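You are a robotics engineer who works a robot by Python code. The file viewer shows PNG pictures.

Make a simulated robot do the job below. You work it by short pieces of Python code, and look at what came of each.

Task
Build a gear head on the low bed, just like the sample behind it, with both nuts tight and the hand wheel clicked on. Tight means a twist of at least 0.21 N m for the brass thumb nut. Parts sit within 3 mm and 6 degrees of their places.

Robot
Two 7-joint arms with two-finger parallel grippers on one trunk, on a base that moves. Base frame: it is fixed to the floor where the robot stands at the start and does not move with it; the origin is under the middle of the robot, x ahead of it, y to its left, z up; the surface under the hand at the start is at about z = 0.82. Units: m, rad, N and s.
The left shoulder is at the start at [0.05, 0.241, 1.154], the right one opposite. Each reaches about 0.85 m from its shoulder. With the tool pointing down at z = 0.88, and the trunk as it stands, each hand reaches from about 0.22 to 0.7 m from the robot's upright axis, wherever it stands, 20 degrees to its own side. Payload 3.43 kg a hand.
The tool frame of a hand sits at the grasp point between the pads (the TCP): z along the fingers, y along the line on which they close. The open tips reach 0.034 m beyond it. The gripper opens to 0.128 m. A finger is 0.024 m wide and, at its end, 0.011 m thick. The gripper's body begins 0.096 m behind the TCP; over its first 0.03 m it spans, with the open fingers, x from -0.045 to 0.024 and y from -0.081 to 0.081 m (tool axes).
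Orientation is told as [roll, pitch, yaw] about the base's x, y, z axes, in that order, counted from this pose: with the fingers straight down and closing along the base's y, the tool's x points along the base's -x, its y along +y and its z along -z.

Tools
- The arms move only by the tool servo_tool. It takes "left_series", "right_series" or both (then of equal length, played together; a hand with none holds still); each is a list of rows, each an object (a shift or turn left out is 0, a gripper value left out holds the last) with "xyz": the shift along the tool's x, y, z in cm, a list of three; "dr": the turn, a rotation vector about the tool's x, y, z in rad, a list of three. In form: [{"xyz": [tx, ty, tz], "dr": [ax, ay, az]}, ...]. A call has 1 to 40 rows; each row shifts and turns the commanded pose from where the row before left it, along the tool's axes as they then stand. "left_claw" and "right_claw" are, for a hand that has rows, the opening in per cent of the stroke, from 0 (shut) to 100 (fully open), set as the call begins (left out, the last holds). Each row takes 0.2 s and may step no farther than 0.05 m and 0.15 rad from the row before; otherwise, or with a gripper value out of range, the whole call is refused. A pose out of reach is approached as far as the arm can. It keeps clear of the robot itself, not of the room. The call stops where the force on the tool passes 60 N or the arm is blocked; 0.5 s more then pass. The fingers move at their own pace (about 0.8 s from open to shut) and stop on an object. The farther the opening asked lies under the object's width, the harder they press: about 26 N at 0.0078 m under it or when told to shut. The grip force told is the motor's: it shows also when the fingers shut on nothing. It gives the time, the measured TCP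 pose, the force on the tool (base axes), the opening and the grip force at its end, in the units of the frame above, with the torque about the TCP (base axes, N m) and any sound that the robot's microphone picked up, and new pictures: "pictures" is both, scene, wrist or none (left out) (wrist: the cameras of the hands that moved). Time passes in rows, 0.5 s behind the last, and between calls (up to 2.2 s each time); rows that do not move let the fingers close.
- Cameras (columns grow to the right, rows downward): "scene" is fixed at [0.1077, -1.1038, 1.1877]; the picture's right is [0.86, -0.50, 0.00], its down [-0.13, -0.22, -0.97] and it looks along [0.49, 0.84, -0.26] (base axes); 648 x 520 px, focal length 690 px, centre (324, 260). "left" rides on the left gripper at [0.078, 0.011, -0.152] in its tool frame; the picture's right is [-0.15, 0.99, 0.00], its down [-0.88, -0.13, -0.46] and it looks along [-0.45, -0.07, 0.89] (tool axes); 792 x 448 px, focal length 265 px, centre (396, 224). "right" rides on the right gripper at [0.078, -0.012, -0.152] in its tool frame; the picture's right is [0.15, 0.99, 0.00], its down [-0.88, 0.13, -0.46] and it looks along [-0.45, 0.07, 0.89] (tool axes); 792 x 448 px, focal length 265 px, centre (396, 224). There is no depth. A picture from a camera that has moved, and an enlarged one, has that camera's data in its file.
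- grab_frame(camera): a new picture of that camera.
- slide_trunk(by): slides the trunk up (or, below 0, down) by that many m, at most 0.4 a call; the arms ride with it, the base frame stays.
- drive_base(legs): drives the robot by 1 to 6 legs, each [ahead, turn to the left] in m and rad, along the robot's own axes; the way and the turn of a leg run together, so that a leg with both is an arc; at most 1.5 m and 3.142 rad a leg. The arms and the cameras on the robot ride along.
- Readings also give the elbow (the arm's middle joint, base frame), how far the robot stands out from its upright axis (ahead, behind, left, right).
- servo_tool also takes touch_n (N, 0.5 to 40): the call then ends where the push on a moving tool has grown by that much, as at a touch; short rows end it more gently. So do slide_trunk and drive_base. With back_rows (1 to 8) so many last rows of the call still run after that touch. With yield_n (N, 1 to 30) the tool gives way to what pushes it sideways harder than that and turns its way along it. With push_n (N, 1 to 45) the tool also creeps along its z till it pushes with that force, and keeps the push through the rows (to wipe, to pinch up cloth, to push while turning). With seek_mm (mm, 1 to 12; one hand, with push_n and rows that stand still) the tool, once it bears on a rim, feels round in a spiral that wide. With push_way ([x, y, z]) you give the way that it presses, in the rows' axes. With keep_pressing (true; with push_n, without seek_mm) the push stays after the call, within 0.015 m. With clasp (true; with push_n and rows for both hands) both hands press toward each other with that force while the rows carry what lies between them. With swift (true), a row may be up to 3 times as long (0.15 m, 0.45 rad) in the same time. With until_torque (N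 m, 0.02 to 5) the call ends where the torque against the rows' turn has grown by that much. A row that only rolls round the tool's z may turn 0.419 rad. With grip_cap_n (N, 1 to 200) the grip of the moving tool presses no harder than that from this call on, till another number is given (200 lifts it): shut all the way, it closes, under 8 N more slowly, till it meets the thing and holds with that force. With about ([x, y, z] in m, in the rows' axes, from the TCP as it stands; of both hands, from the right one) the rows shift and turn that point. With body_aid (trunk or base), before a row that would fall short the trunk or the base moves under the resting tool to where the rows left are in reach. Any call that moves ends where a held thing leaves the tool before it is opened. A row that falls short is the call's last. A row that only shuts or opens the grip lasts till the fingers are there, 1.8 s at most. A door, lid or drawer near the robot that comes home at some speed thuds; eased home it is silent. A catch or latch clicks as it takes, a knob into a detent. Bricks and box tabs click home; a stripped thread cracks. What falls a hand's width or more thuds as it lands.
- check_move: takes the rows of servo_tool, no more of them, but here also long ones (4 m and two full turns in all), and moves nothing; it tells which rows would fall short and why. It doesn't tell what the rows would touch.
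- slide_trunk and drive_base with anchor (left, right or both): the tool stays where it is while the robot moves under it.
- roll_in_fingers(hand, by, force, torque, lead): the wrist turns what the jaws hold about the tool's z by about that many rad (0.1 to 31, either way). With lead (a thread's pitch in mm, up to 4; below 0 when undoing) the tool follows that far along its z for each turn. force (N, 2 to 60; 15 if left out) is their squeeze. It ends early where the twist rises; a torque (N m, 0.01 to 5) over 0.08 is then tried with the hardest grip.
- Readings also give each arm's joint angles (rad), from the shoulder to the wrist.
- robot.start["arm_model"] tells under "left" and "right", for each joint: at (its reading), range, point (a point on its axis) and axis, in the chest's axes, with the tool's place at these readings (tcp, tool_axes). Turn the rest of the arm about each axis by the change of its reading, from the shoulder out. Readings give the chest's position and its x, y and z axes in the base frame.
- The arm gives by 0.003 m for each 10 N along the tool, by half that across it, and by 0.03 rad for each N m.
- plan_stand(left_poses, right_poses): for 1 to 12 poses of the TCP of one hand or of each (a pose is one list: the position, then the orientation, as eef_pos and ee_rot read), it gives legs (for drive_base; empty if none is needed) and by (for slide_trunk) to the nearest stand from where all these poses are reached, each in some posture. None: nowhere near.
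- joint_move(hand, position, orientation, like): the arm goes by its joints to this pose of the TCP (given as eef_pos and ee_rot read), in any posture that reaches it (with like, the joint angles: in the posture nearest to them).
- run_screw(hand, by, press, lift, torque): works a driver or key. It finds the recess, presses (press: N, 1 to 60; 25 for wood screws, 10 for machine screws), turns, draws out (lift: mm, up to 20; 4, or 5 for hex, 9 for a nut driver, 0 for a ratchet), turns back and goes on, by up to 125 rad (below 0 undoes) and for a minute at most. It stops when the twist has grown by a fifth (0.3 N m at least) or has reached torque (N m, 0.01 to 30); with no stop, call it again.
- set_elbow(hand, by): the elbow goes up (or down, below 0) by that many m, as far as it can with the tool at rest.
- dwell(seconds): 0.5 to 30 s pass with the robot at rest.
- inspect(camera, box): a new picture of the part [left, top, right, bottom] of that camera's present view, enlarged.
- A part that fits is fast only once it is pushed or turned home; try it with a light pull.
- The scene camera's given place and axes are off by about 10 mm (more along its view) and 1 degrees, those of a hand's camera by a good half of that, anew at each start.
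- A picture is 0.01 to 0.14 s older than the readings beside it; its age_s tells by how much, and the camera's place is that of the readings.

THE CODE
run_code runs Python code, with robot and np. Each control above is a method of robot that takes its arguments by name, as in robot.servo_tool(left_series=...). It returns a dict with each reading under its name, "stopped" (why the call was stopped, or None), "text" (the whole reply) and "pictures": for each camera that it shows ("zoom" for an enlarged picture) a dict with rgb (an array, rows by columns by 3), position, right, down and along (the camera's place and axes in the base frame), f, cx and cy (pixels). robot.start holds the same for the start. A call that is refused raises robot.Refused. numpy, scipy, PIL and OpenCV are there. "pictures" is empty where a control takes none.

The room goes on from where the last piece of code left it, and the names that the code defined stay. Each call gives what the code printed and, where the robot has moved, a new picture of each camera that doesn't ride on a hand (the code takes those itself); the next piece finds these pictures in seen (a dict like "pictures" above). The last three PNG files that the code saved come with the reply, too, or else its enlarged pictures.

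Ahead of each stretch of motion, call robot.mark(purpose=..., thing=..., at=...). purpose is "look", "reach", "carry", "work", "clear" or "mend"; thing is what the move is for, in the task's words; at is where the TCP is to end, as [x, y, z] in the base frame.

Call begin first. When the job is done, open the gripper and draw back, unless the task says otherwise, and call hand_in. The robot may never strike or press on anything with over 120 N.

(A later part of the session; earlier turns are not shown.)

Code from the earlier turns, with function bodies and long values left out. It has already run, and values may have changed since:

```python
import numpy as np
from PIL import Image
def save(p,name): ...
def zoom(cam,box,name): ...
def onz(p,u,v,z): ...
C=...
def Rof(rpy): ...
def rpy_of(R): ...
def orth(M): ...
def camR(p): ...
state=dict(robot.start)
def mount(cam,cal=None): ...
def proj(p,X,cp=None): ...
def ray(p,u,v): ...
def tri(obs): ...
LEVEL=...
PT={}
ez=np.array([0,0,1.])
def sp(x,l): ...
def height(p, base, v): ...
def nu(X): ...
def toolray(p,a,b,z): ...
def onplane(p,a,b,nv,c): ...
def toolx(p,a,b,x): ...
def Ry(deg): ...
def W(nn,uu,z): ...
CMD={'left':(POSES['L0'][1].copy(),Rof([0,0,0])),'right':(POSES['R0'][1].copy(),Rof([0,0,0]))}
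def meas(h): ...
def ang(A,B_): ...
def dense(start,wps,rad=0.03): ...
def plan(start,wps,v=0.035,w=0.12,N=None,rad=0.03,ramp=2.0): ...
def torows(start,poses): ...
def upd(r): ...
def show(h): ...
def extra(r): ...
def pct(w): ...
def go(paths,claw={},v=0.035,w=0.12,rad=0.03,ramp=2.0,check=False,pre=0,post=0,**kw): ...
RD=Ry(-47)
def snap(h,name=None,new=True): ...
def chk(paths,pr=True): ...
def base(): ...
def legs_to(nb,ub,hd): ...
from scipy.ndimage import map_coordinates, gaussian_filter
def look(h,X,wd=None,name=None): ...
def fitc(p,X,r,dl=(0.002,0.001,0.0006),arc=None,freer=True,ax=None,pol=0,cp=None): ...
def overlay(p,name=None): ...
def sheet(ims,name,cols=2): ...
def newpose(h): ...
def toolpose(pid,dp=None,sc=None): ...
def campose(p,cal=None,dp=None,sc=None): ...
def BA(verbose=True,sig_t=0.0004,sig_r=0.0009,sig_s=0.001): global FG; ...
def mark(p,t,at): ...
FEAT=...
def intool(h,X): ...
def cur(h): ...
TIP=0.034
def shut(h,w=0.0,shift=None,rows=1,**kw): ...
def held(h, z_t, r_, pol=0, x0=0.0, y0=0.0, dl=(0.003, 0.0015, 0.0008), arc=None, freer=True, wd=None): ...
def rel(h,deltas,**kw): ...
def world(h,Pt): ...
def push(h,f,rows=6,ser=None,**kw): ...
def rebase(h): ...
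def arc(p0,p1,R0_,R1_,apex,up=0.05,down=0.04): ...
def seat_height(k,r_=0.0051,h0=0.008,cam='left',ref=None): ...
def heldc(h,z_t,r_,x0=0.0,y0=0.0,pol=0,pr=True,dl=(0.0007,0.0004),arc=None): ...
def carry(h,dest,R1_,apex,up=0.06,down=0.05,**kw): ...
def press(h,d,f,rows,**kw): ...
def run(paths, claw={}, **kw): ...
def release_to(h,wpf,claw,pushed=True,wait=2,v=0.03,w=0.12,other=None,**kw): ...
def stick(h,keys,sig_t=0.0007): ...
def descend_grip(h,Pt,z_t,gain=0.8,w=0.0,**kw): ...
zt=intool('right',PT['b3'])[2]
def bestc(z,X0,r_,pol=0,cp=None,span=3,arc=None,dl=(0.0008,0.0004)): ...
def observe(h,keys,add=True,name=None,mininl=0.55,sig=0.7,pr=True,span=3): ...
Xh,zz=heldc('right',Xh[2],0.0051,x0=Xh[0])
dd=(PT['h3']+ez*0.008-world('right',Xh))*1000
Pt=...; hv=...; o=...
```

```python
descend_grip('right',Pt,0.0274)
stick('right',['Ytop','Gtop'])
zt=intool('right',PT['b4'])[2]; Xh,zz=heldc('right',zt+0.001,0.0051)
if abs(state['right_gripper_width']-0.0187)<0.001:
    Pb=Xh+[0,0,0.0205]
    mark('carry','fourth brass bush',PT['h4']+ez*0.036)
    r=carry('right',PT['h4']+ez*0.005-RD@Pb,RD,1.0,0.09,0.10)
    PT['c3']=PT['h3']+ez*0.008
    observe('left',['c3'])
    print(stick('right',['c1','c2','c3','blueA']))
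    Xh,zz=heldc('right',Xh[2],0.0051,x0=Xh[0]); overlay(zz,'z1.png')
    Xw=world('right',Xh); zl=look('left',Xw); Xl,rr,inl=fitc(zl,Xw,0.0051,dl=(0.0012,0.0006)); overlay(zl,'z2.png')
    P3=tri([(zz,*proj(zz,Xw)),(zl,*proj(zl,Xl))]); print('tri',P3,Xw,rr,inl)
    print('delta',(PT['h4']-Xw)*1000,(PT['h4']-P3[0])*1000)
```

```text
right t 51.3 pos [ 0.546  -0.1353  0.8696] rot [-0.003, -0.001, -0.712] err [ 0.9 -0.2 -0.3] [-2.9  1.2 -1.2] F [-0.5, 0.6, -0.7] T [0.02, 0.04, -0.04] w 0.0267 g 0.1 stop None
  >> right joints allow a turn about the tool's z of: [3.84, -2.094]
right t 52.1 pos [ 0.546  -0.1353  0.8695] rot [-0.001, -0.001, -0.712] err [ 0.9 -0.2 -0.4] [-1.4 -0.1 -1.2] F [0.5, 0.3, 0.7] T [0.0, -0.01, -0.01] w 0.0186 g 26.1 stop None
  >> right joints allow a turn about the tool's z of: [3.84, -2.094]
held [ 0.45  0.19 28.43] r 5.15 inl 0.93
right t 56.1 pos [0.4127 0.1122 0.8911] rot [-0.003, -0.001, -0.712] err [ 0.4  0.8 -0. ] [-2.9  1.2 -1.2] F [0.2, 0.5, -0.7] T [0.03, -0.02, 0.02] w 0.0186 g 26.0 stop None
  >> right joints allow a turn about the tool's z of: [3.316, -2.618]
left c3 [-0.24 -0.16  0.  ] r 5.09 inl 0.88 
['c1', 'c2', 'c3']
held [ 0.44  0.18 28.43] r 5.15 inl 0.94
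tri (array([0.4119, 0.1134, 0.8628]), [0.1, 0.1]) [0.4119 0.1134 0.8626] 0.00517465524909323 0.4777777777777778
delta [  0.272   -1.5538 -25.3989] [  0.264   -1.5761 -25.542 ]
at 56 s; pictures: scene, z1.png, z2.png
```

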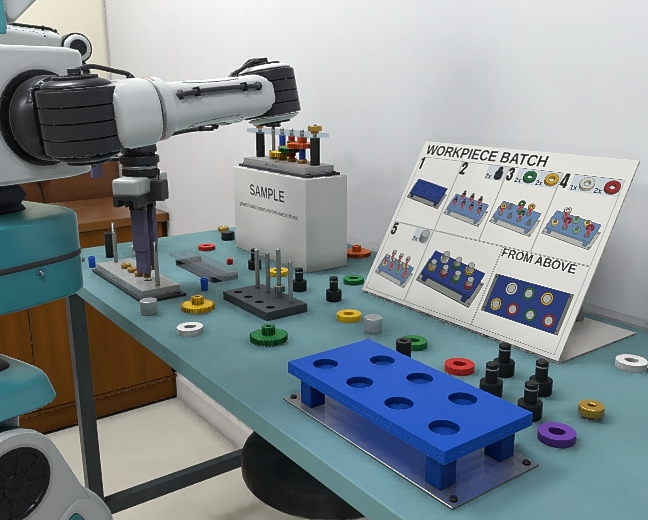

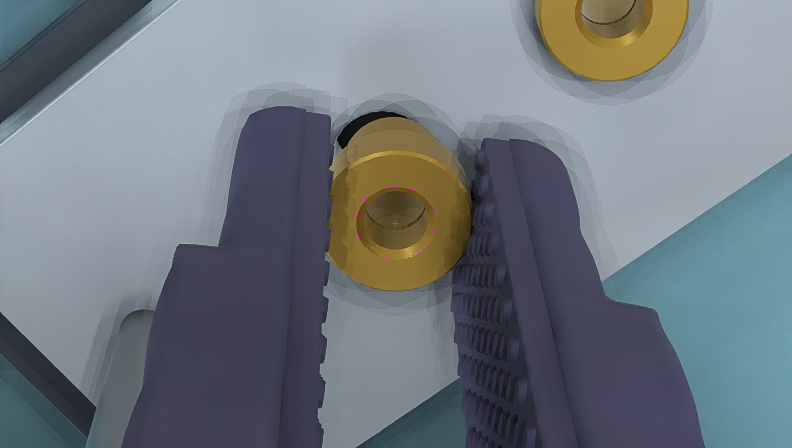

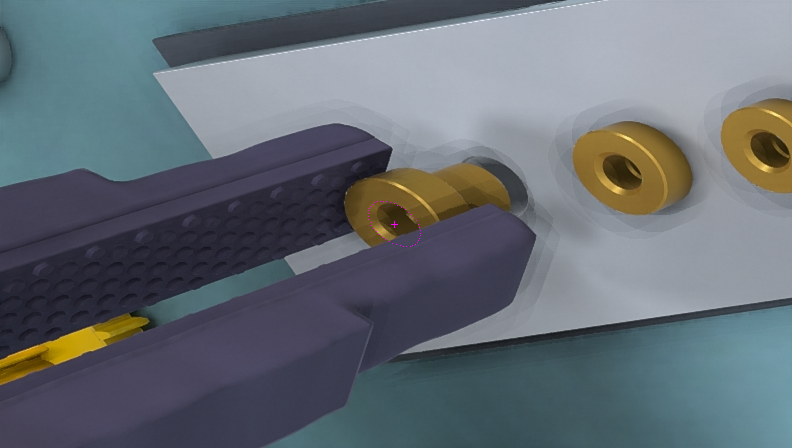

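```python
def press(h,d,f,rows,lead=0,**kw):
    rebase(h); p,R=CMD[h]
    ser=[{'xyz':[float(x) for x in R.T@np.array(d)*100] if i==0 else [0,0,0],'dr':[0,0,0]} for i in range(rows)]
    CMD[h]=(p+np.array(d),R)
    return push(h,f,ser=ser,**kw)
def release_to(h,wpf,claw,pushed=True,wait=2,v=0.03,w=0.12,other=None,**kw):
    p,R=np.array(cur(h)[0]),CMD[h][1]; F=max(0,state[h+'_ft_force'][2]) if pushed else 0
    if pushed: p[:2]=CMD[h][0][:2]
    CMD[h]=(p-ez*(F*0.00039+(0.001 if pushed else 0)),R)
    rows=[(p,R)]*(1+wait)+plan((p,R),wpf(p,R),v,w,None,0.03,2.5)
    paths={h:rows}; cl={h:claw}
    if other: paths[other[0]]=plan(CMD[other[0]],other[1],v,w,len(rows),0.03,2.5); cl[other[0]]=other[2]
    return run(paths,cl,**kw)
mark('work','fourth brass bush',PT['h4']+ez*0.036)
r=press('right',[0.0002,-0.0012,0],13,9)
print(stick('right',['c1','c2','c3']))
Xh,zz=heldc('right',Xh[2],0.0051,x0=Xh[0]); dd=(PT['h4']+ez*0.008-world('right',Xh))*1000
print('delta',dd)
for k in ['s1','s2','s3','s4']: print(k,PT[k],nu(PT[k]),nu(PT['b'+k[1]]))
if abs(dd[2])<1.0:
    hv=PT['s3']+ez*(TIP-0.024)
    mark('reach','input shaft with the pinion',hv)
    r=release_to('right',lambda p,R:arc(p,hv,R,RD,1.0,0.09,0.065),0.026)
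    print(stick('right',['Ytop','blueB','Gtop']))
    zr=look('right',PT['s3']-ez*0.03,wd=180,name='z1.png'); seat_height('h4'); zs=look('scene',PT['s3']-ez*0.03,name='z2.png')
```

```text
right t 58.0 pos [0.4117 0.1109 0.8734] rot [-0.001, -0.001, -0.712] err [ -0.6  -1.  -17.6] [-1.4 -0.1 -1.2] F [0.6, -3.8, 12.7] T [-0.08, 0.05, 0.02] w 0.0186 g 26.0 stop None
  >> right joints allow a turn about the tool's z of: [3.316, -2.618]
['c1', 'c2', 'c3']
held [ 0.44  0.18 28.43] r 5.15 inl 0.93
delta [-0.2209  0.5315 -0.3383]
s1 [ 0.5728 -0.0238  0.9044] [0.5668 0.0863 0.9044] [0.527  0.0861 0.8422]
s2 [ 0.5773 -0.0592  0.904 ] [0.5674 0.122  0.904 ] [0.5272 0.122  0.8423]
s3 [ 0.5809 -0.0954  0.9182] [0.567  0.1583 0.9182] [0.5272 0.1579 0.8423]
s4 [ 0.5848 -0.1308  0.9047] [0.567  0.1939 0.9047] [0.5273 0.1939 0.8423]
right t 62.4 pos [ 0.5797 -0.0962  0.9283] rot [-0.001, -0.001, -0.712] err [-1.2 -0.8  0.1] [-1.4 -0.1 -1.2] F [-0.5, 0.3, 0.8] T [0.0, 0.0, 0.0] w 0.0256 g 0.1 stop None
  >> right joints allow a turn about the tool's z of: [3.84, -1.92]
['Ytop', 'Gtop']
h4 height 7.7 side 0.38 r 5.1 0.8555555555555555
at 62 s; pictures: scene, z1.png, z2.png
```

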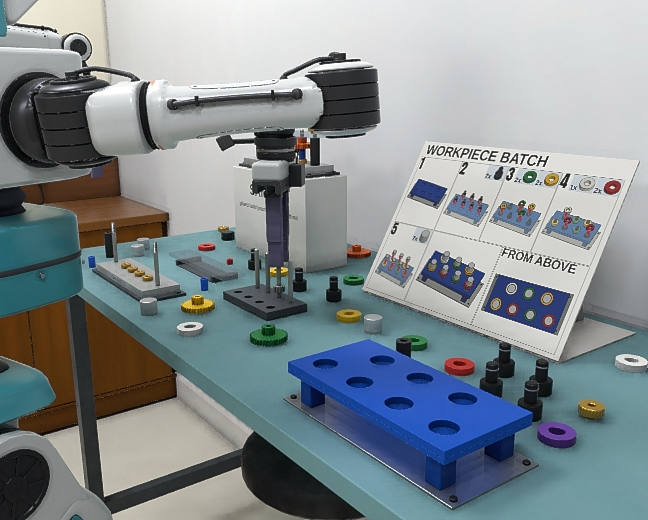

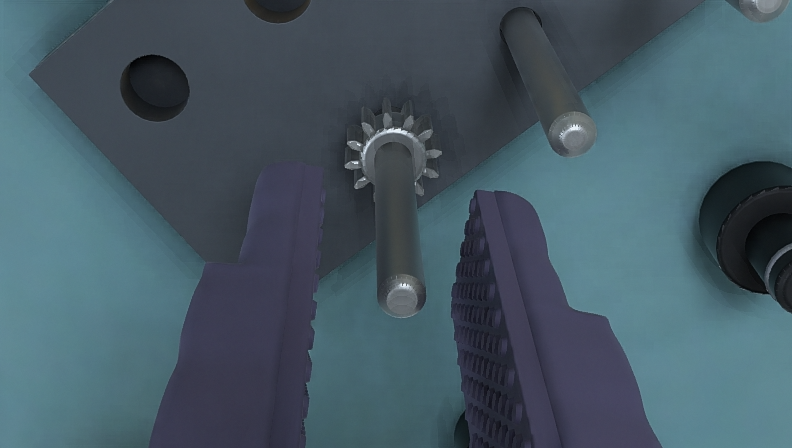

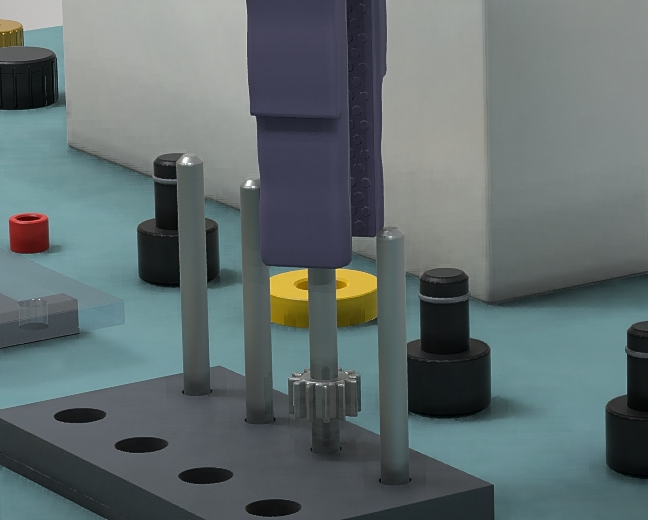

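```python
def topc(h,k,r_=0.0021,add=True):
    z=look(h,PT[k]); b=bestc(z,PT[k],r_,span=2); 
    if b is None: return None,z
    sc,X,rr,inl,_=b; print(k,((X-PT[k])*1000).round(2),'r',round(rr*1000,2),round(inl,2)); return X,z
ims=[]
for k in ['s3','s2','s1']:
    X,z=topc('right',k); c=proj(z,X); ims.append(overlay(z).crop((int(c[0])-80,int(c[1])-80,int(c[0])+80,int(c[1])+80)).resize((480,480),Image.LANCZOS)); print(intool('right',X)*1000)
sheet(ims,'z1.png',3)
print(intool('right',onz(zr,402,300,PT['s3'][2]))*1000, intool('right',onz(zr,393,157,PT['s3'][2]-0.065))*1000)
```

```text
s3 [ 0.36 -0.18  0.  ] r 2.18 0.8
[-0.0343  1.1833 10.3723]
s2 [ 0.07 -0.05  0.  ] r 2.12 0.82
[26.5526 26.1389 24.4808]
s1 [0.32 0.31 0.  ] r 2.07 0.9
[53.1215 50.4771 24.0056]
[ 0.0922  1.5346 10.3718] [ 0.8368  1.3959 75.3713]
at 62 s; pictures: z1.png
```

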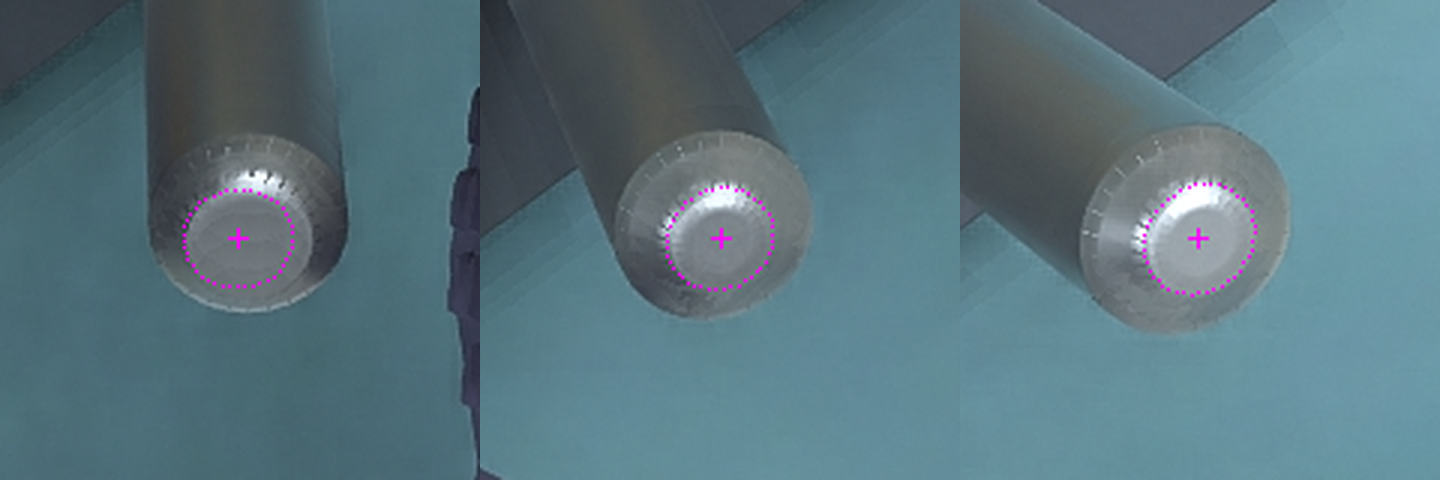

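```python
PT['c4']=PT['h4']+ez*0.008; observe('left',['c4'])
rebase('right'); r=shut('right',0.0,shift=[0,0.0011,0],rows=2)
stick('right',['Ytop','Gtop'])
zr=look('right',PT['s3']-ez*0.03,wd=180,name='z1.png')
ZS=intool('right',PT['s3'])[2]; print(ZS)
if 0.005<state['right_gripper_width']<0.009:
    Pb=np.array([0.0003,0.0002,ZS+0.097])
    mark('carry','input shaft with the pinion',PT['h1']+ez*(0.084+ZS))
    r=carry('right',PT['c1']+ez*0.008-RD@Pb,RD,1.06,0.12,0.075)
    print(stick('right',['c2','c3','c4','blueA']))
    zr=look('right',PT['c1']+ez*0.01,name='z1.png'); zl=look('left',PT['c1']+ez*0.01,name='z2.png'); zs=look('scene',PT['c1']+ez*0.03,name='z3.png')
```

```text
left c4 [-0.45  0.22  0.  ] r 5.09 inl 0.9 
right t 63.3 pos [ 0.5821 -0.0949  0.9292] rot [-0.001, -0.001, -0.712] err [1.  0.6 0.6] [-1.4 -0.1 -1.2] F [0.1, 0.1, 0.4] T [0.0, 0.01, -0.05] w 0.0067 g 26.0 stop None
  >> right joints allow a turn about the tool's z of: [3.84, -1.92]
0.010580046266022627
right t 67.8 pos [0.4004 0.2203 0.9615] rot [-0.001, -0.001, -0.712] err [ 0.4 -1.3  1.1] [-1.4 -0.1 -1.2] F [-0.9, 0.0, -0.6] T [0.03, 0.04, 0.02] w 0.0067 g 26.1 stop None
  >> right joints allow a turn about the tool's z of: [3.665, -2.443]
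['c2', 'c3', 'c4', 'blueA']
at 68 s; pictures: scene, z1.png, z2.png, z3.png
```

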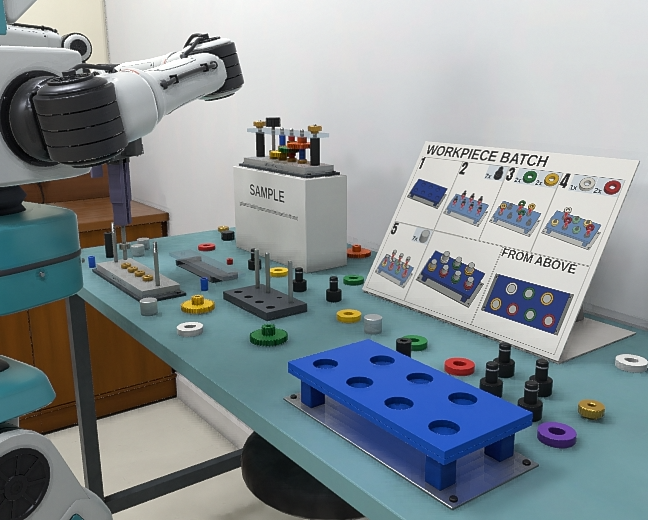

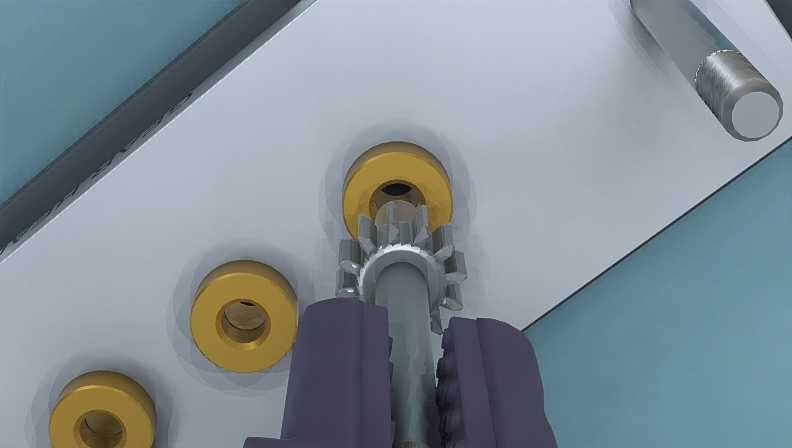

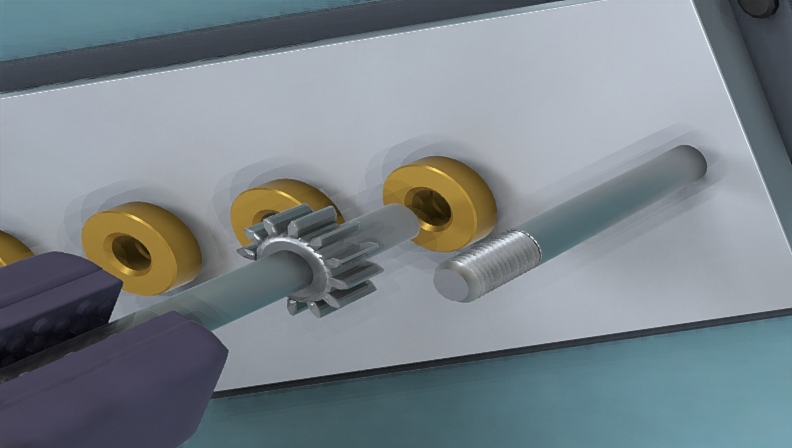

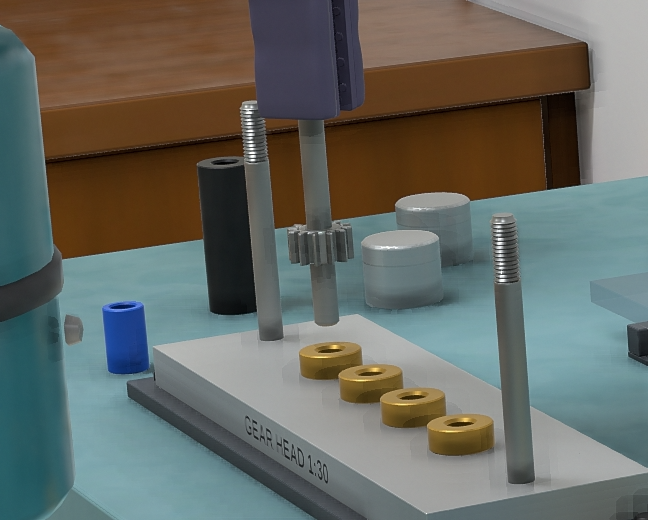

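```python
def silh(p,A,B,r_,d=0.002,m=14):
    # plane through the camera that holds the axis of a cylinder lying near A..B
    img=gaussian_filter(p['rgb'].astype(float),(0.8,0.8,0)); cp=campose(p); o_=cp[0]; A=np.array(A);B=np.array(B)
    e=np.cross(B-A,(A+B)/2-o_); e/=np.linalg.norm(e)
    s=np.linspace(-r_-d-0.001,r_+d+0.001,241); ts=np.linspace(0,1,m); P=A+(B-A)*ts[:,None]
    uv=proj(p,P[:,None,:]+s[None,:,None]*e,cp)
    val=np.stack([map_coordinates(img[...,c],[uv[...,1]-0.5,uv[...,0]-0.5],order=1,mode='nearest') for c in range(3)],-1)
    g=np.linalg.norm(np.gradient(val,axis=1),axis=2); g=np.sqrt(g/(np.median(g)+1e-6)).mean(0)
    cs=np.linspace(-d,d,161); sc=np.interp(cs-r_,s,g)+np.interp(cs+r_,s,g); c=cs[np.argmax(sc)]
    p.setdefault('ov',[]).append((np.repeat(np.r_[proj(p,P+e*(c-r_),cp),proj(p,P+e*(c+r_),cp)],2,0),proj(p,(A+B)/2+e*c,cp)))
    return e,(A+B)/2+e*c,c
def axis_xy(obs):
    M=np.array([e[:2] for e,P,c in obs]); b=np.array([e[:2]@P[:2] for e,P,c in obs]); x=np.linalg.lstsq(M,b,rcond=None)[0]
    return x,(M@x-b)*1000
for k in ['c1','c2','c3','c4']:
    b=bestc(zs,PT[k],0.0051,span=1,dl=(0.001,0.0006)); print(k,b[1]-PT[k],b[2],b[3])
zs['ov']=[]
Tw=world('right',Pb); print(Tw,PT['c1'])
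ob=[silh(zs,Tw+ez*0.003,Tw+ez*0.017,0.004),silh(zl,Tw+ez*0.003,Tw+ez*0.008,0.004),silh(zr,Tw+ez*0.045,Tw+ez*0.06,0.004)]
print([round(o[2]*1000,2) for o in ob]); xy,e=axis_xy(ob); print('delta',(PT['c1'][:2]-xy)*1000,e)
for k,z in (('c1',zs),):
    e,P,c=silh(z,PT['h1']+ez*0.002,PT['h1']+ez*0.007,0.010); print('bush in scene',c*1000)
o2=silh(zs,Tw+ez*0.04,Tw+ez*0.068,0.004); print('upper',o2[2]*1000)
overlay(zr,'z1.png');overlay(zl,'z2.png');overlay(zs,'z3.png');
print('tip z',height(zs,np.r_[xy,0.85],324)+0.85)
```

```text
c1 [0.0001 0.0005 0.    ] 0.004920362446072639 0.7888888888888889
c2 [0.0001 0.0008 0.    ] 0.004973981405578114 0.7555555555555555
c3 [0.0002 0.0006 0.    ] 0.004979674137342333 0.7888888888888889
c4 [0.0003 0.001  0.    ] 0.004963909706166203 0.8
[0.3997 0.222  0.8535] [0.3998 0.2219 0.8451]
[np.float64(0.1), np.float64(-0.22), np.float64(1.48)]
delta [ 0.2729 -1.5351] [ 0.3772  0.5442 -0.3013]
bush in scene -0.04999999999999991
upper -0.07499999999999998
tip z 0.8534999999999999
at 68 s; pictures: z1.png, z2.png, z3.png
```

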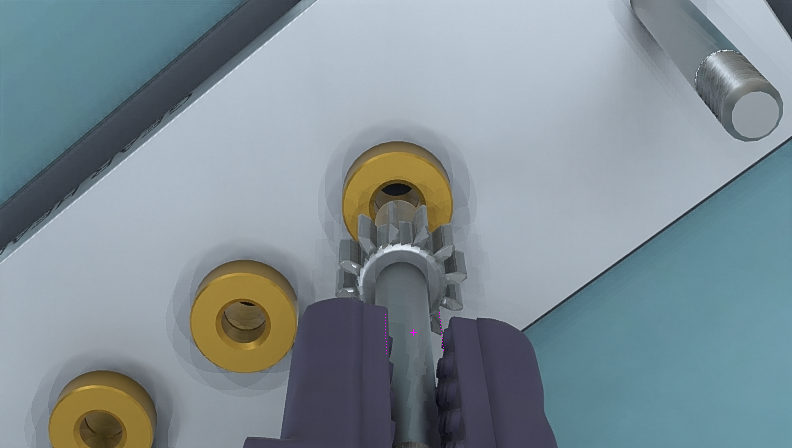

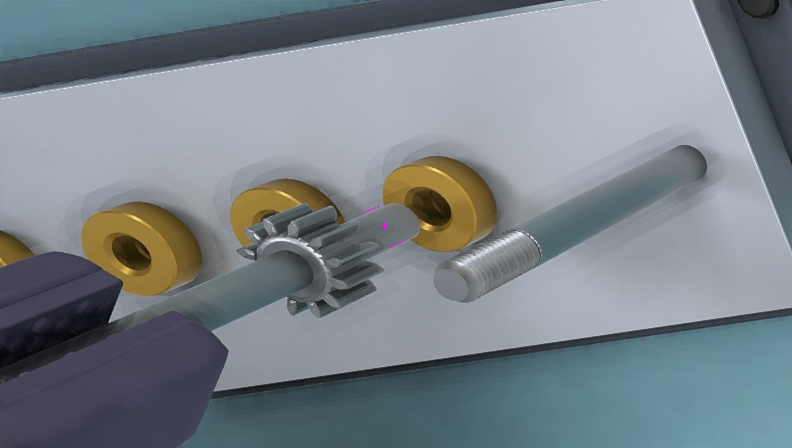

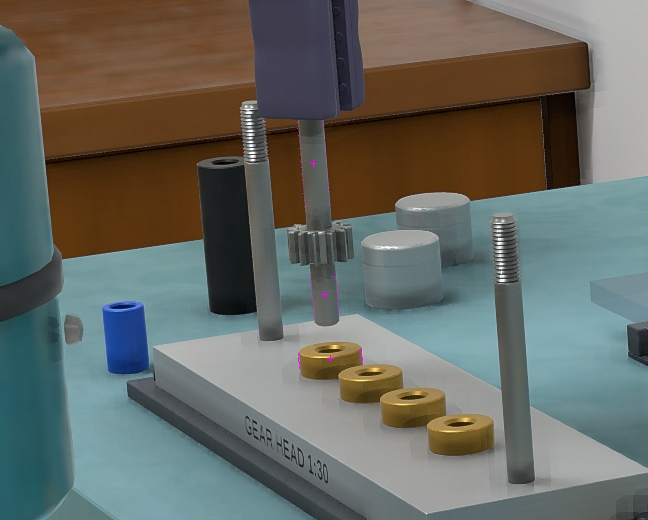

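```python
mark('work','input shaft with the pinion',PT['h1']+ez*(0.084+ZS))
r=press('right',[0.0001,-0.0001,0],7,12)
print(stick('right',['c2','c3','c4']))
print('top above bed',(world('right',[0,0,ZS])-PT['h1'])*1000)
zr=look('right',PT['c1']+ez*0.01,name='z1.png'); zl=look('left',PT['c1']+ez*0.01,name='z2.png'); zs=look('scene',PT['c1']+ez*0.03,name='z3.png')
```

```text
right t 70.5 pos [0.3994 0.2214 0.9317] rot [0.0, -0.001, -0.712] err [ -0.5  -0.3 -29.4] [-0.7 -0.8 -1.2] F [0.5, -1.5, 7.1] T [-0.06, 0.01, 0.02] w 0.0067 g 25.5 stop None
  >> right joints allow a turn about the tool's z of: [3.491, -2.443]
['c2', 'c3', 'c4']
top above bed [ 0.2876 -0.2246 83.1638]
at 71 s; pictures: scene, z1.png, z2.png, z3.png
```

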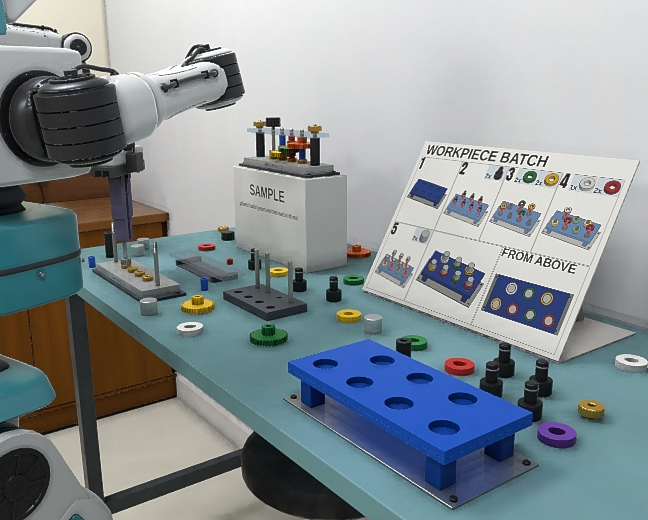

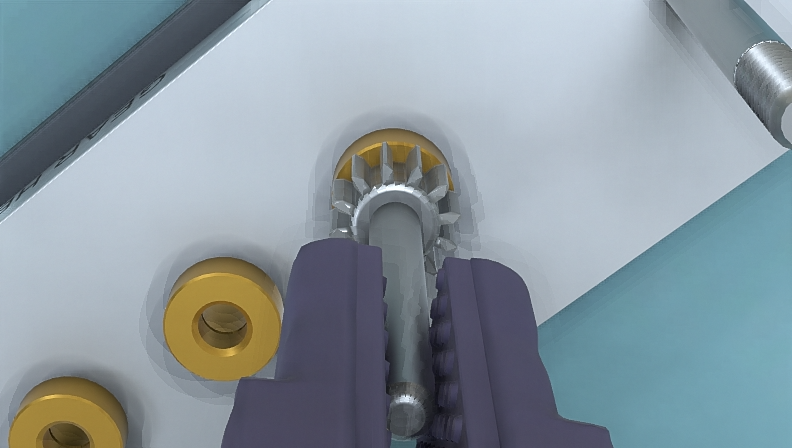

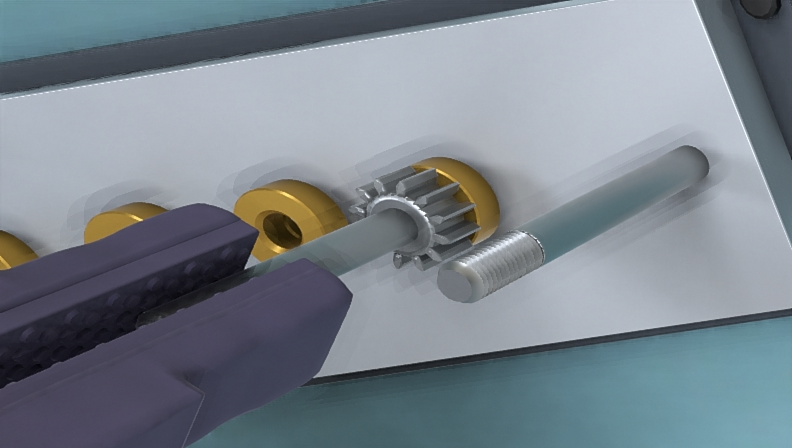

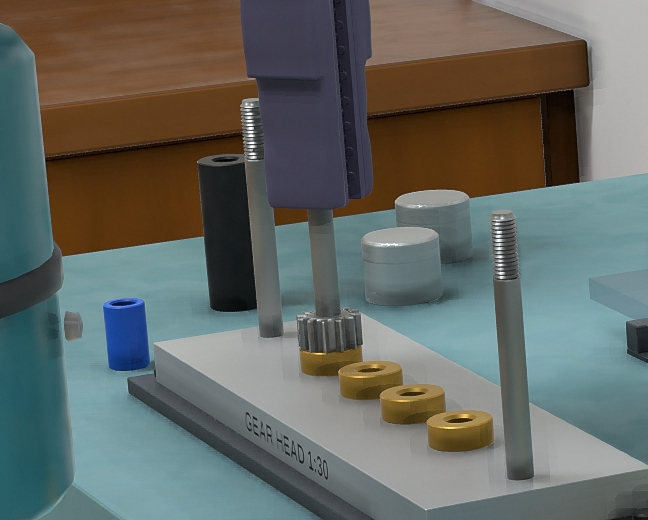

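```python
for k in ['s1','s2','s4']: FEAT[k]=(0.0021,0)
def to_shaft(k,name):
    hv=PT[k]+ez*(TIP-0.024)
    mark('reach',name,hv)
    r=release_to('right',lambda p,R:arc(p,hv,R,RD,0.99,0.06,0.06),0.024)
    print(stick('right',['Ytop','blueB','Gtop']))
    X,z=topc('right',k); overlay(z,'z1.png'); Pt=intool('right',X); print(Pt*1000); return Pt
Pt=to_shaft('s1','plain shaft for hole two')
```

```text
right t 74.7 pos [ 0.5733 -0.0249  0.9144] rot [-0.001, -0.001, -0.712] err [ 0.5 -1.1 -0.2] [-1.4 -0.1 -1.2] F [0.4, 0.3, 0.5] T [0.02, -0.03, -0.04] w 0.0235 g 0.0 stop None
  >> right joints allow a turn about the tool's z of: [3.84, -2.094]
['Ytop', 'blueB', 'Gtop']
s1 [ 0.79 -0.23  0.  ] r 2.04 0.81
[-0.2694  1.4405  9.5074]
at 75 s; pictures: scene, z1.png
```

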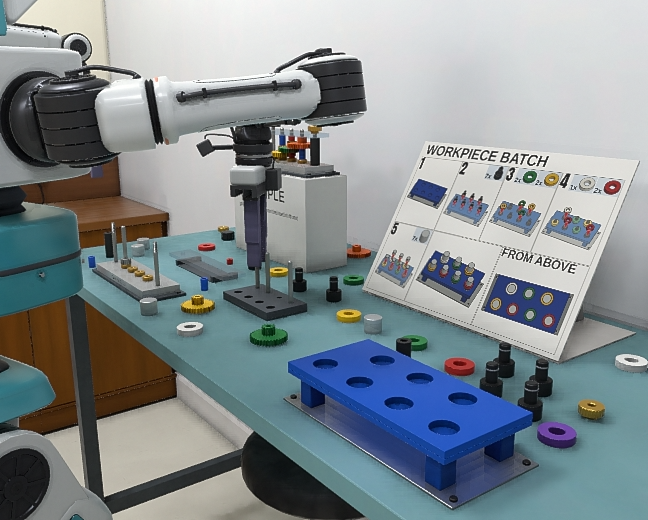

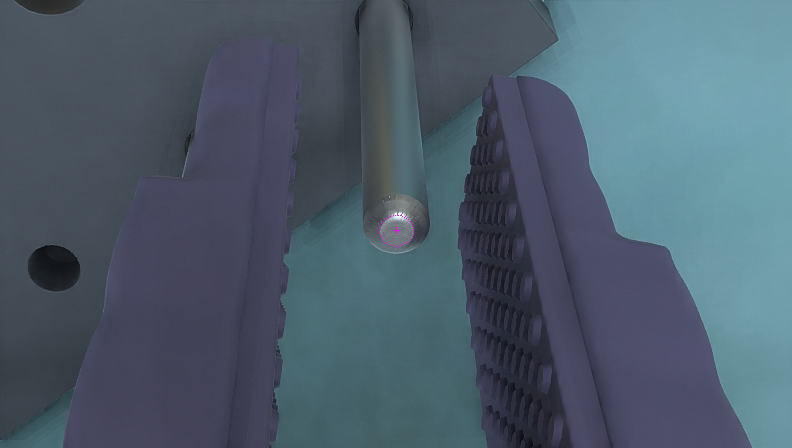

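```python
def carry_shaft(Pt,k,c,name,apex,up,down,refs):
    global zr,zl,zs
    rebase('right'); r=shut('right',0.0,shift=[0,(Pt[1]-0.0002)*0.8,0],rows=2)
    stick('right',['Ytop','Gtop']); ZS=intool('right',PT[k])[2]; x=intool('right',PT[k])[0]
    assert 0.005<state['right_gripper_width']<0.009
    Pb=np.array([Pt[0],0.0002,ZS+0.083])
    mark('carry',name,PT[c]+ez*(0.062+ZS))
    r=carry('right',PT[c]+ez*0.007-RD@Pb,RD,apex,up,down)
    print(stick('right',refs))
    zr=look('right',PT[c]+ez*0.01); zl=look('left',PT[c]+ez*0.01); zs=look('scene',PT[c]+ez*0.03)
    Tw=world('right',Pb)
    ob=[silh(zs,Tw+ez*0.003,Tw+ez*0.02,0.004),silh(zl,Tw+ez*0.003,Tw+ez*0.02,0.004),silh(zr,Tw+ez*0.003,Tw+ez*0.02,0.004)]
    print([round(o[2]*1000,2) for o in ob]); xy,e=axis_xy(ob); d=PT[c][:2]-xy; print('delta',d*1000,e,'by model',(PT[c]-Tw)*1000)
    b=bestc(zr,PT[c],0.0051,span=1,arc=[(60,220)]); print('bore seen',(b[1]-PT[c])*1000,b[2],b[3])
    sheet([overlay(zr),overlay(zl),overlay(zs)],'z1.png')
    return ZS,Pb,d
ZS,Pb,d=carry_shaft(Pt,'s1','c2','plain shaft for hole two',0.995,0.06,0.04,['c3','c4','blueA'])
```

```text
right t 75.6 pos [ 0.5736 -0.0227  0.9144] rot [0.001, -0.002, -0.713] err [0.5 1.5 0.4] [-0.5 -2.2 -2.2] F [-0.3, 0.1, 0.1] T [-0.05, -0.01, -0.03] w 0.0066 g 26.0 stop None
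  >> right joints allow a turn about the tool's z of: [3.84, -2.094]
right t 79.0 pos [0.4041 0.186  0.9459] rot [0.001, -0.002, -0.713] err [0.6 0.2 1. ] [-0.5 -2.2 -2.2] F [0.4, -0.5, -1.1] T [-0.02, -0.02, 0.03] w 0.0066 g 25.6 stop None
  >> right joints allow a turn about the tool's z of: [3.665, -2.443]
['c3', 'c4', 'blueA']
[np.float64(0.6), np.float64(-0.5), np.float64(-0.02)]
delta [ 0.2351 -0.9224] [ 0.0236  0.0331 -0.0178] by model [-0.3416 -0.6532 -6.9177]
bore seen [ 0.0422 -0.0397  0.    ] 0.005134365987734037 1.0
at 79 s; pictures: scene, z1.png
```

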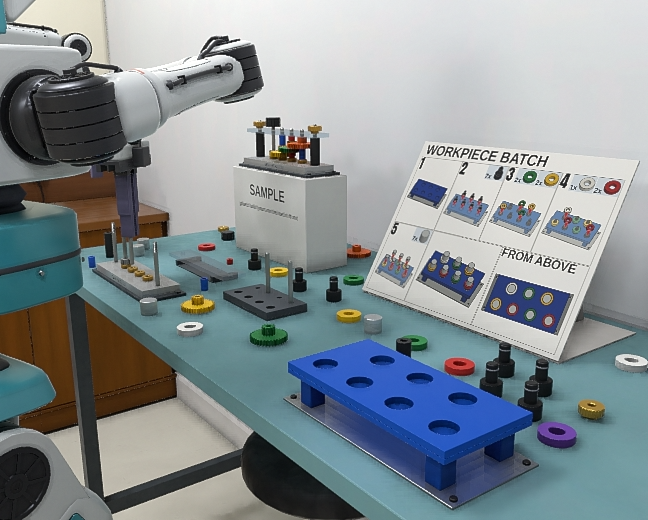

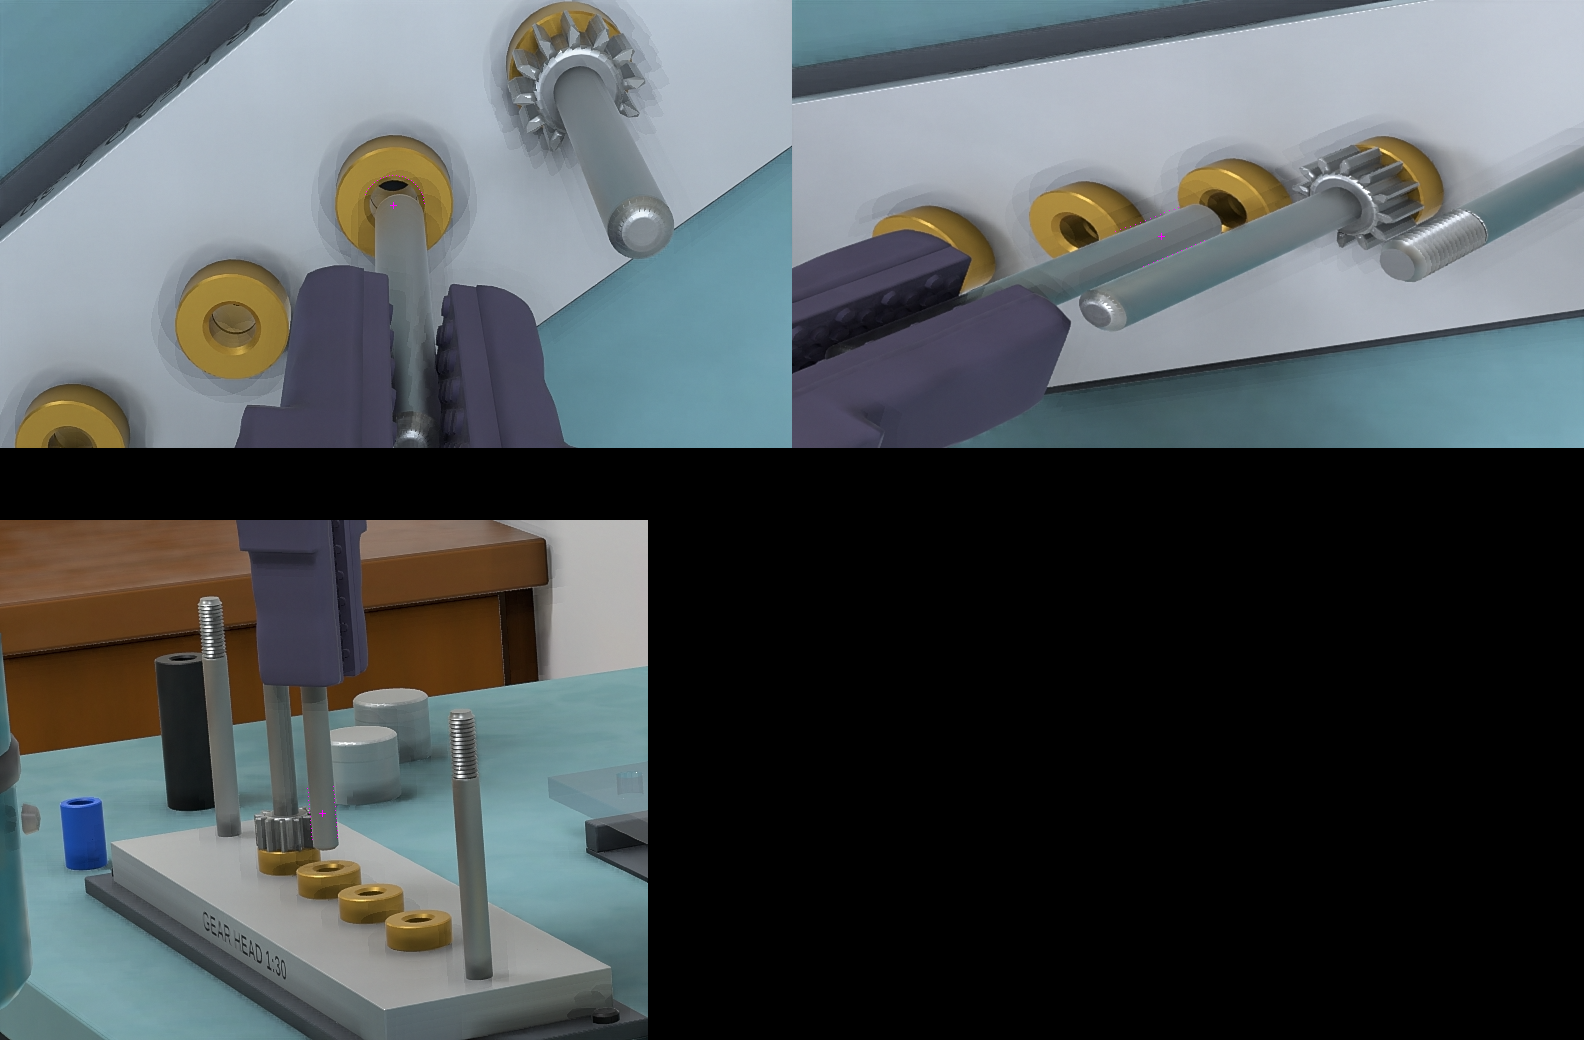

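```python
def seat_shaft(d,c,ZS,name,refs):
    mark('work',name,PT[c]+ez*(0.062+ZS))
    r=press('right',[d[0]*0.8,d[1]*0.8,0],7,12)
    stick('right',refs); hh=(world('right',[0,0,ZS])-PT['h'+c[1]])*1000; print('top above bed',hh)
    look('scene',PT[c]+ez*0.03,name='z2.png'); return abs(hh[2]-70)<1.6
if seat_shaft(d,'c2',ZS,'plain shaft for hole two',['c3','c4']):
    Pt=to_shaft('s2','plain shaft for hole three')
    look('scene',PT['c2']+ez*0.03,name='z2.png')
```

```text
right t 81.7 pos [0.4037 0.1857 0.9171] rot [0.001, 0.0, -0.713] err [ -0.2   0.1 -27.4] [ 0.8 -0.7 -2.2] F [0.2, -1.3, 6.3] T [-0.07, -0.01, 0.0] w 0.0066 g 25.6 stop None
  >> right joints allow a turn about the tool's z of: [3.491, -2.443]
top above bed [ 0.0376 -0.2141 69.5998]
right t 85.9 pos [ 0.5772 -0.0577  0.9133] rot [0.001, -0.002, -0.713] err [-0.3  1.4 -0.7] [-0.5 -2.2 -2.2] F [1.3, 0.0, 0.7] T [0.0, -0.01, 0.01] w 0.0235 g 0.0 stop None
  >> right joints allow a turn about the tool's z of: [3.84, -2.094]
['Ytop', 'blueB', 'Gtop']
s2 [ 0.36 -0.78  0.  ] r 2.04 0.87
[-2.023  -0.7813  9.8798]
at 86 s; pictures: scene, z1.png, z2.png
```

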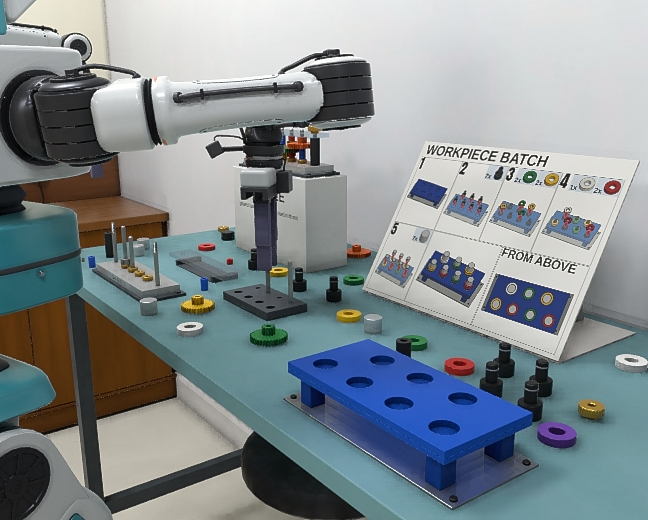

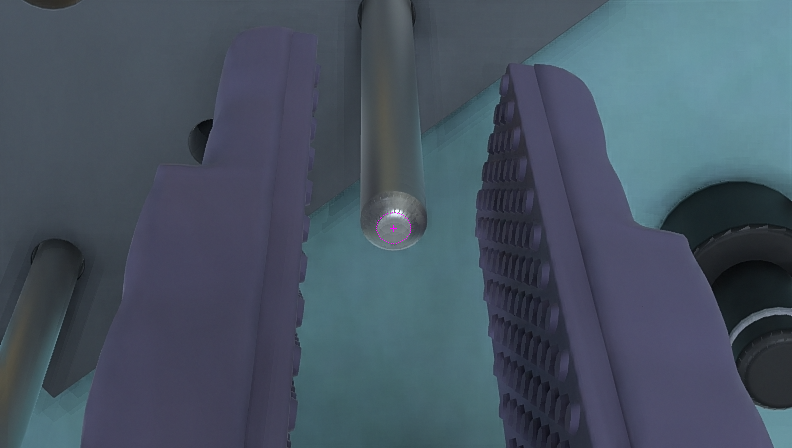

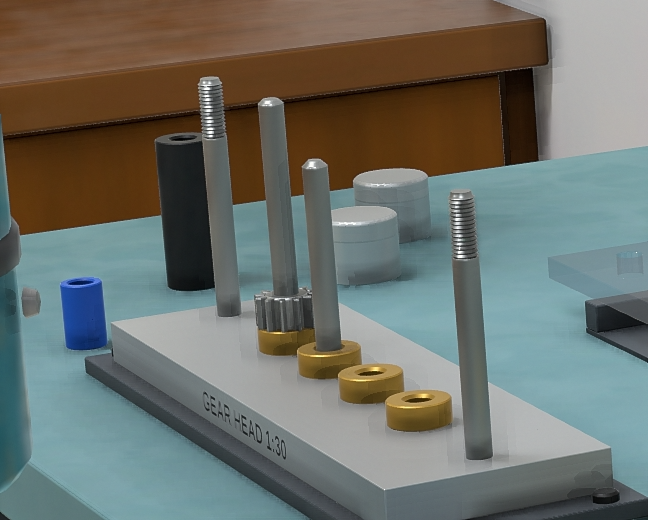

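```python
ZS,Pb,d=carry_shaft(Pt,'s2','c3','plain shaft for hole three',0.995,0.06,0.04,['c4','blueA','redA'])
```

```text
right t 87.1 pos [ 0.5772 -0.0588  0.913 ] rot [0.001, -0.002, -0.713] err [ 0.9 -0.3 -0.8] [-0.5 -2.2 -2.2] F [-0.1, -0.5, -0.1] T [-0.02, 0.02, -0.03] w 0.0068 g 25.8 stop None
  >> right joints allow a turn about the tool's z of: [3.84, -2.094]
right t 90.5 pos [0.4057 0.1514 0.9448] rot [0.003, -0.002, -0.713] err [-0.6  0.6  0.6] [ 1.  -3.5 -2.2] F [-0.7, -0.1, -0.7] T [-0.01, -0.02, 0.0] w 0.0068 g 26.0 stop None
  >> right joints allow a turn about the tool's z of: [3.84, -2.618]
['c4', 'blueA', 'redA']
[np.float64(0.95), np.float64(-0.68), np.float64(0.02)]
delta [ 0.7947 -0.1283] [-0.0008 -0.0011  0.0006] by model [-0.0589  0.3715 -6.8857]
bore seen [-0.0198 -0.021   0.    ] 0.005129078394808037 1.0
at 91 s; pictures: scene, z1.png
```

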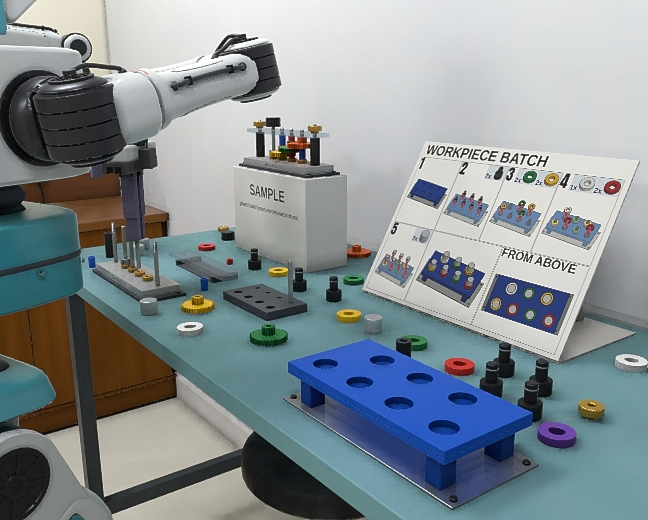

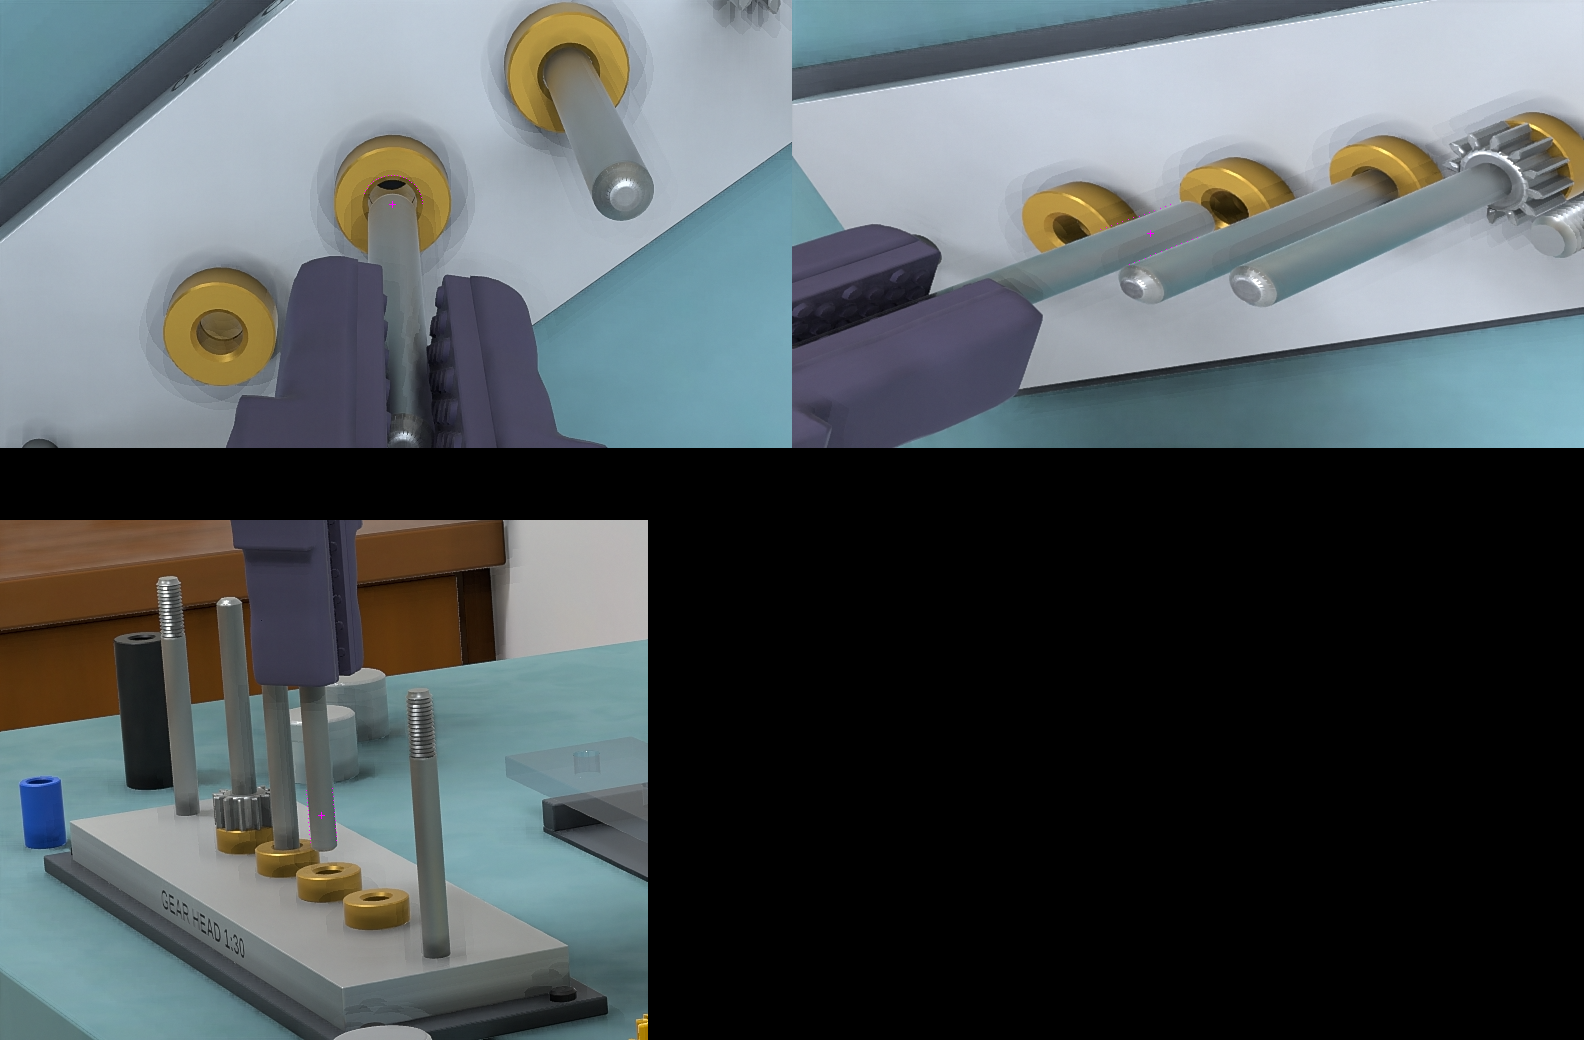

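```python
if seat_shaft(d,'c3',ZS,'plain shaft for hole three',['c4','blueA']):
    Pt=to_shaft('s4','plain shaft for hole four')
    if abs(Pt[0])<0.004 and abs(Pt[1])<0.002:
        ZS,Pb,d=carry_shaft(Pt,'s4','c4','plain shaft for hole four',1.0,0.06,0.05,['blueA','redA','pilL'])
```

```text
right t 93.2 pos [0.4063 0.1509 0.9153] rot [0.003, -0.004, -0.713] err [ -0.3   0.4 -29. ] [-0.3 -5.  -2.2] F [0.0, -0.9, 9.2] T [-0.16, 0.0, 0.02] w 0.0068 g 25.9 stop None
  >> right joints allow a turn about the tool's z of: [3.665, -2.618]
top above bed [-1.3562  0.1875 68.635 ]
right t 97.5 pos [ 0.586  -0.1297  0.9154] rot [-0.003, 0.0, -0.713] err [0.9 0.9 0.8] [-2.3  2.  -2.2] F [0.2, 0.2, -0.5] T [0.01, -0.01, 0.02] w 0.0235 g 0.1 stop None
  >> right joints allow a turn about the tool's z of: [4.014, -1.92]
['Gtop']
s4 [ 0.79 -0.29  0.  ] r 2.06 0.73
[-0.497  -1.4672 10.5818]
right t 98.3 pos [ 0.5851 -0.1319  0.9162] rot [-0.001, -0.001, -0.713] err [-0.5 -1.4  1. ] [-1.4 -0.1 -2.2] F [0.2, 0.4, 0.2] T [0.03, -0.02, 0.0] w 0.0065 g 25.8 stop None
  >> right joints allow a turn about the tool's z of: [4.014, -1.92]
right t 101.8 pos [0.411  0.1089 0.9443] rot [-0.003, -0.001, -0.713] err [-0.6 -2.5 -1.4] [-2.9  1.2 -2.2] F [0.0, -0.3, -0.6] T [0.0, 0.0, 0.0] w 0.0065 g 25.6 stop None
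  >> right joints allow a turn about the tool's z of: [4.014, -2.618]
['redA']
[np.float64(0.5), np.float64(-0.22), np.float64(0.02)]
delta [1.5491 1.3013] [-0.0525 -0.0715  0.0369] by model [ 1.1623  1.5917 -5.451 ]
bore seen [-0.059  -0.0257  0.    ] 0.005121918579274685 0.9629629629629629
at 102 s; pictures: scene, z2.png, z1.png
```

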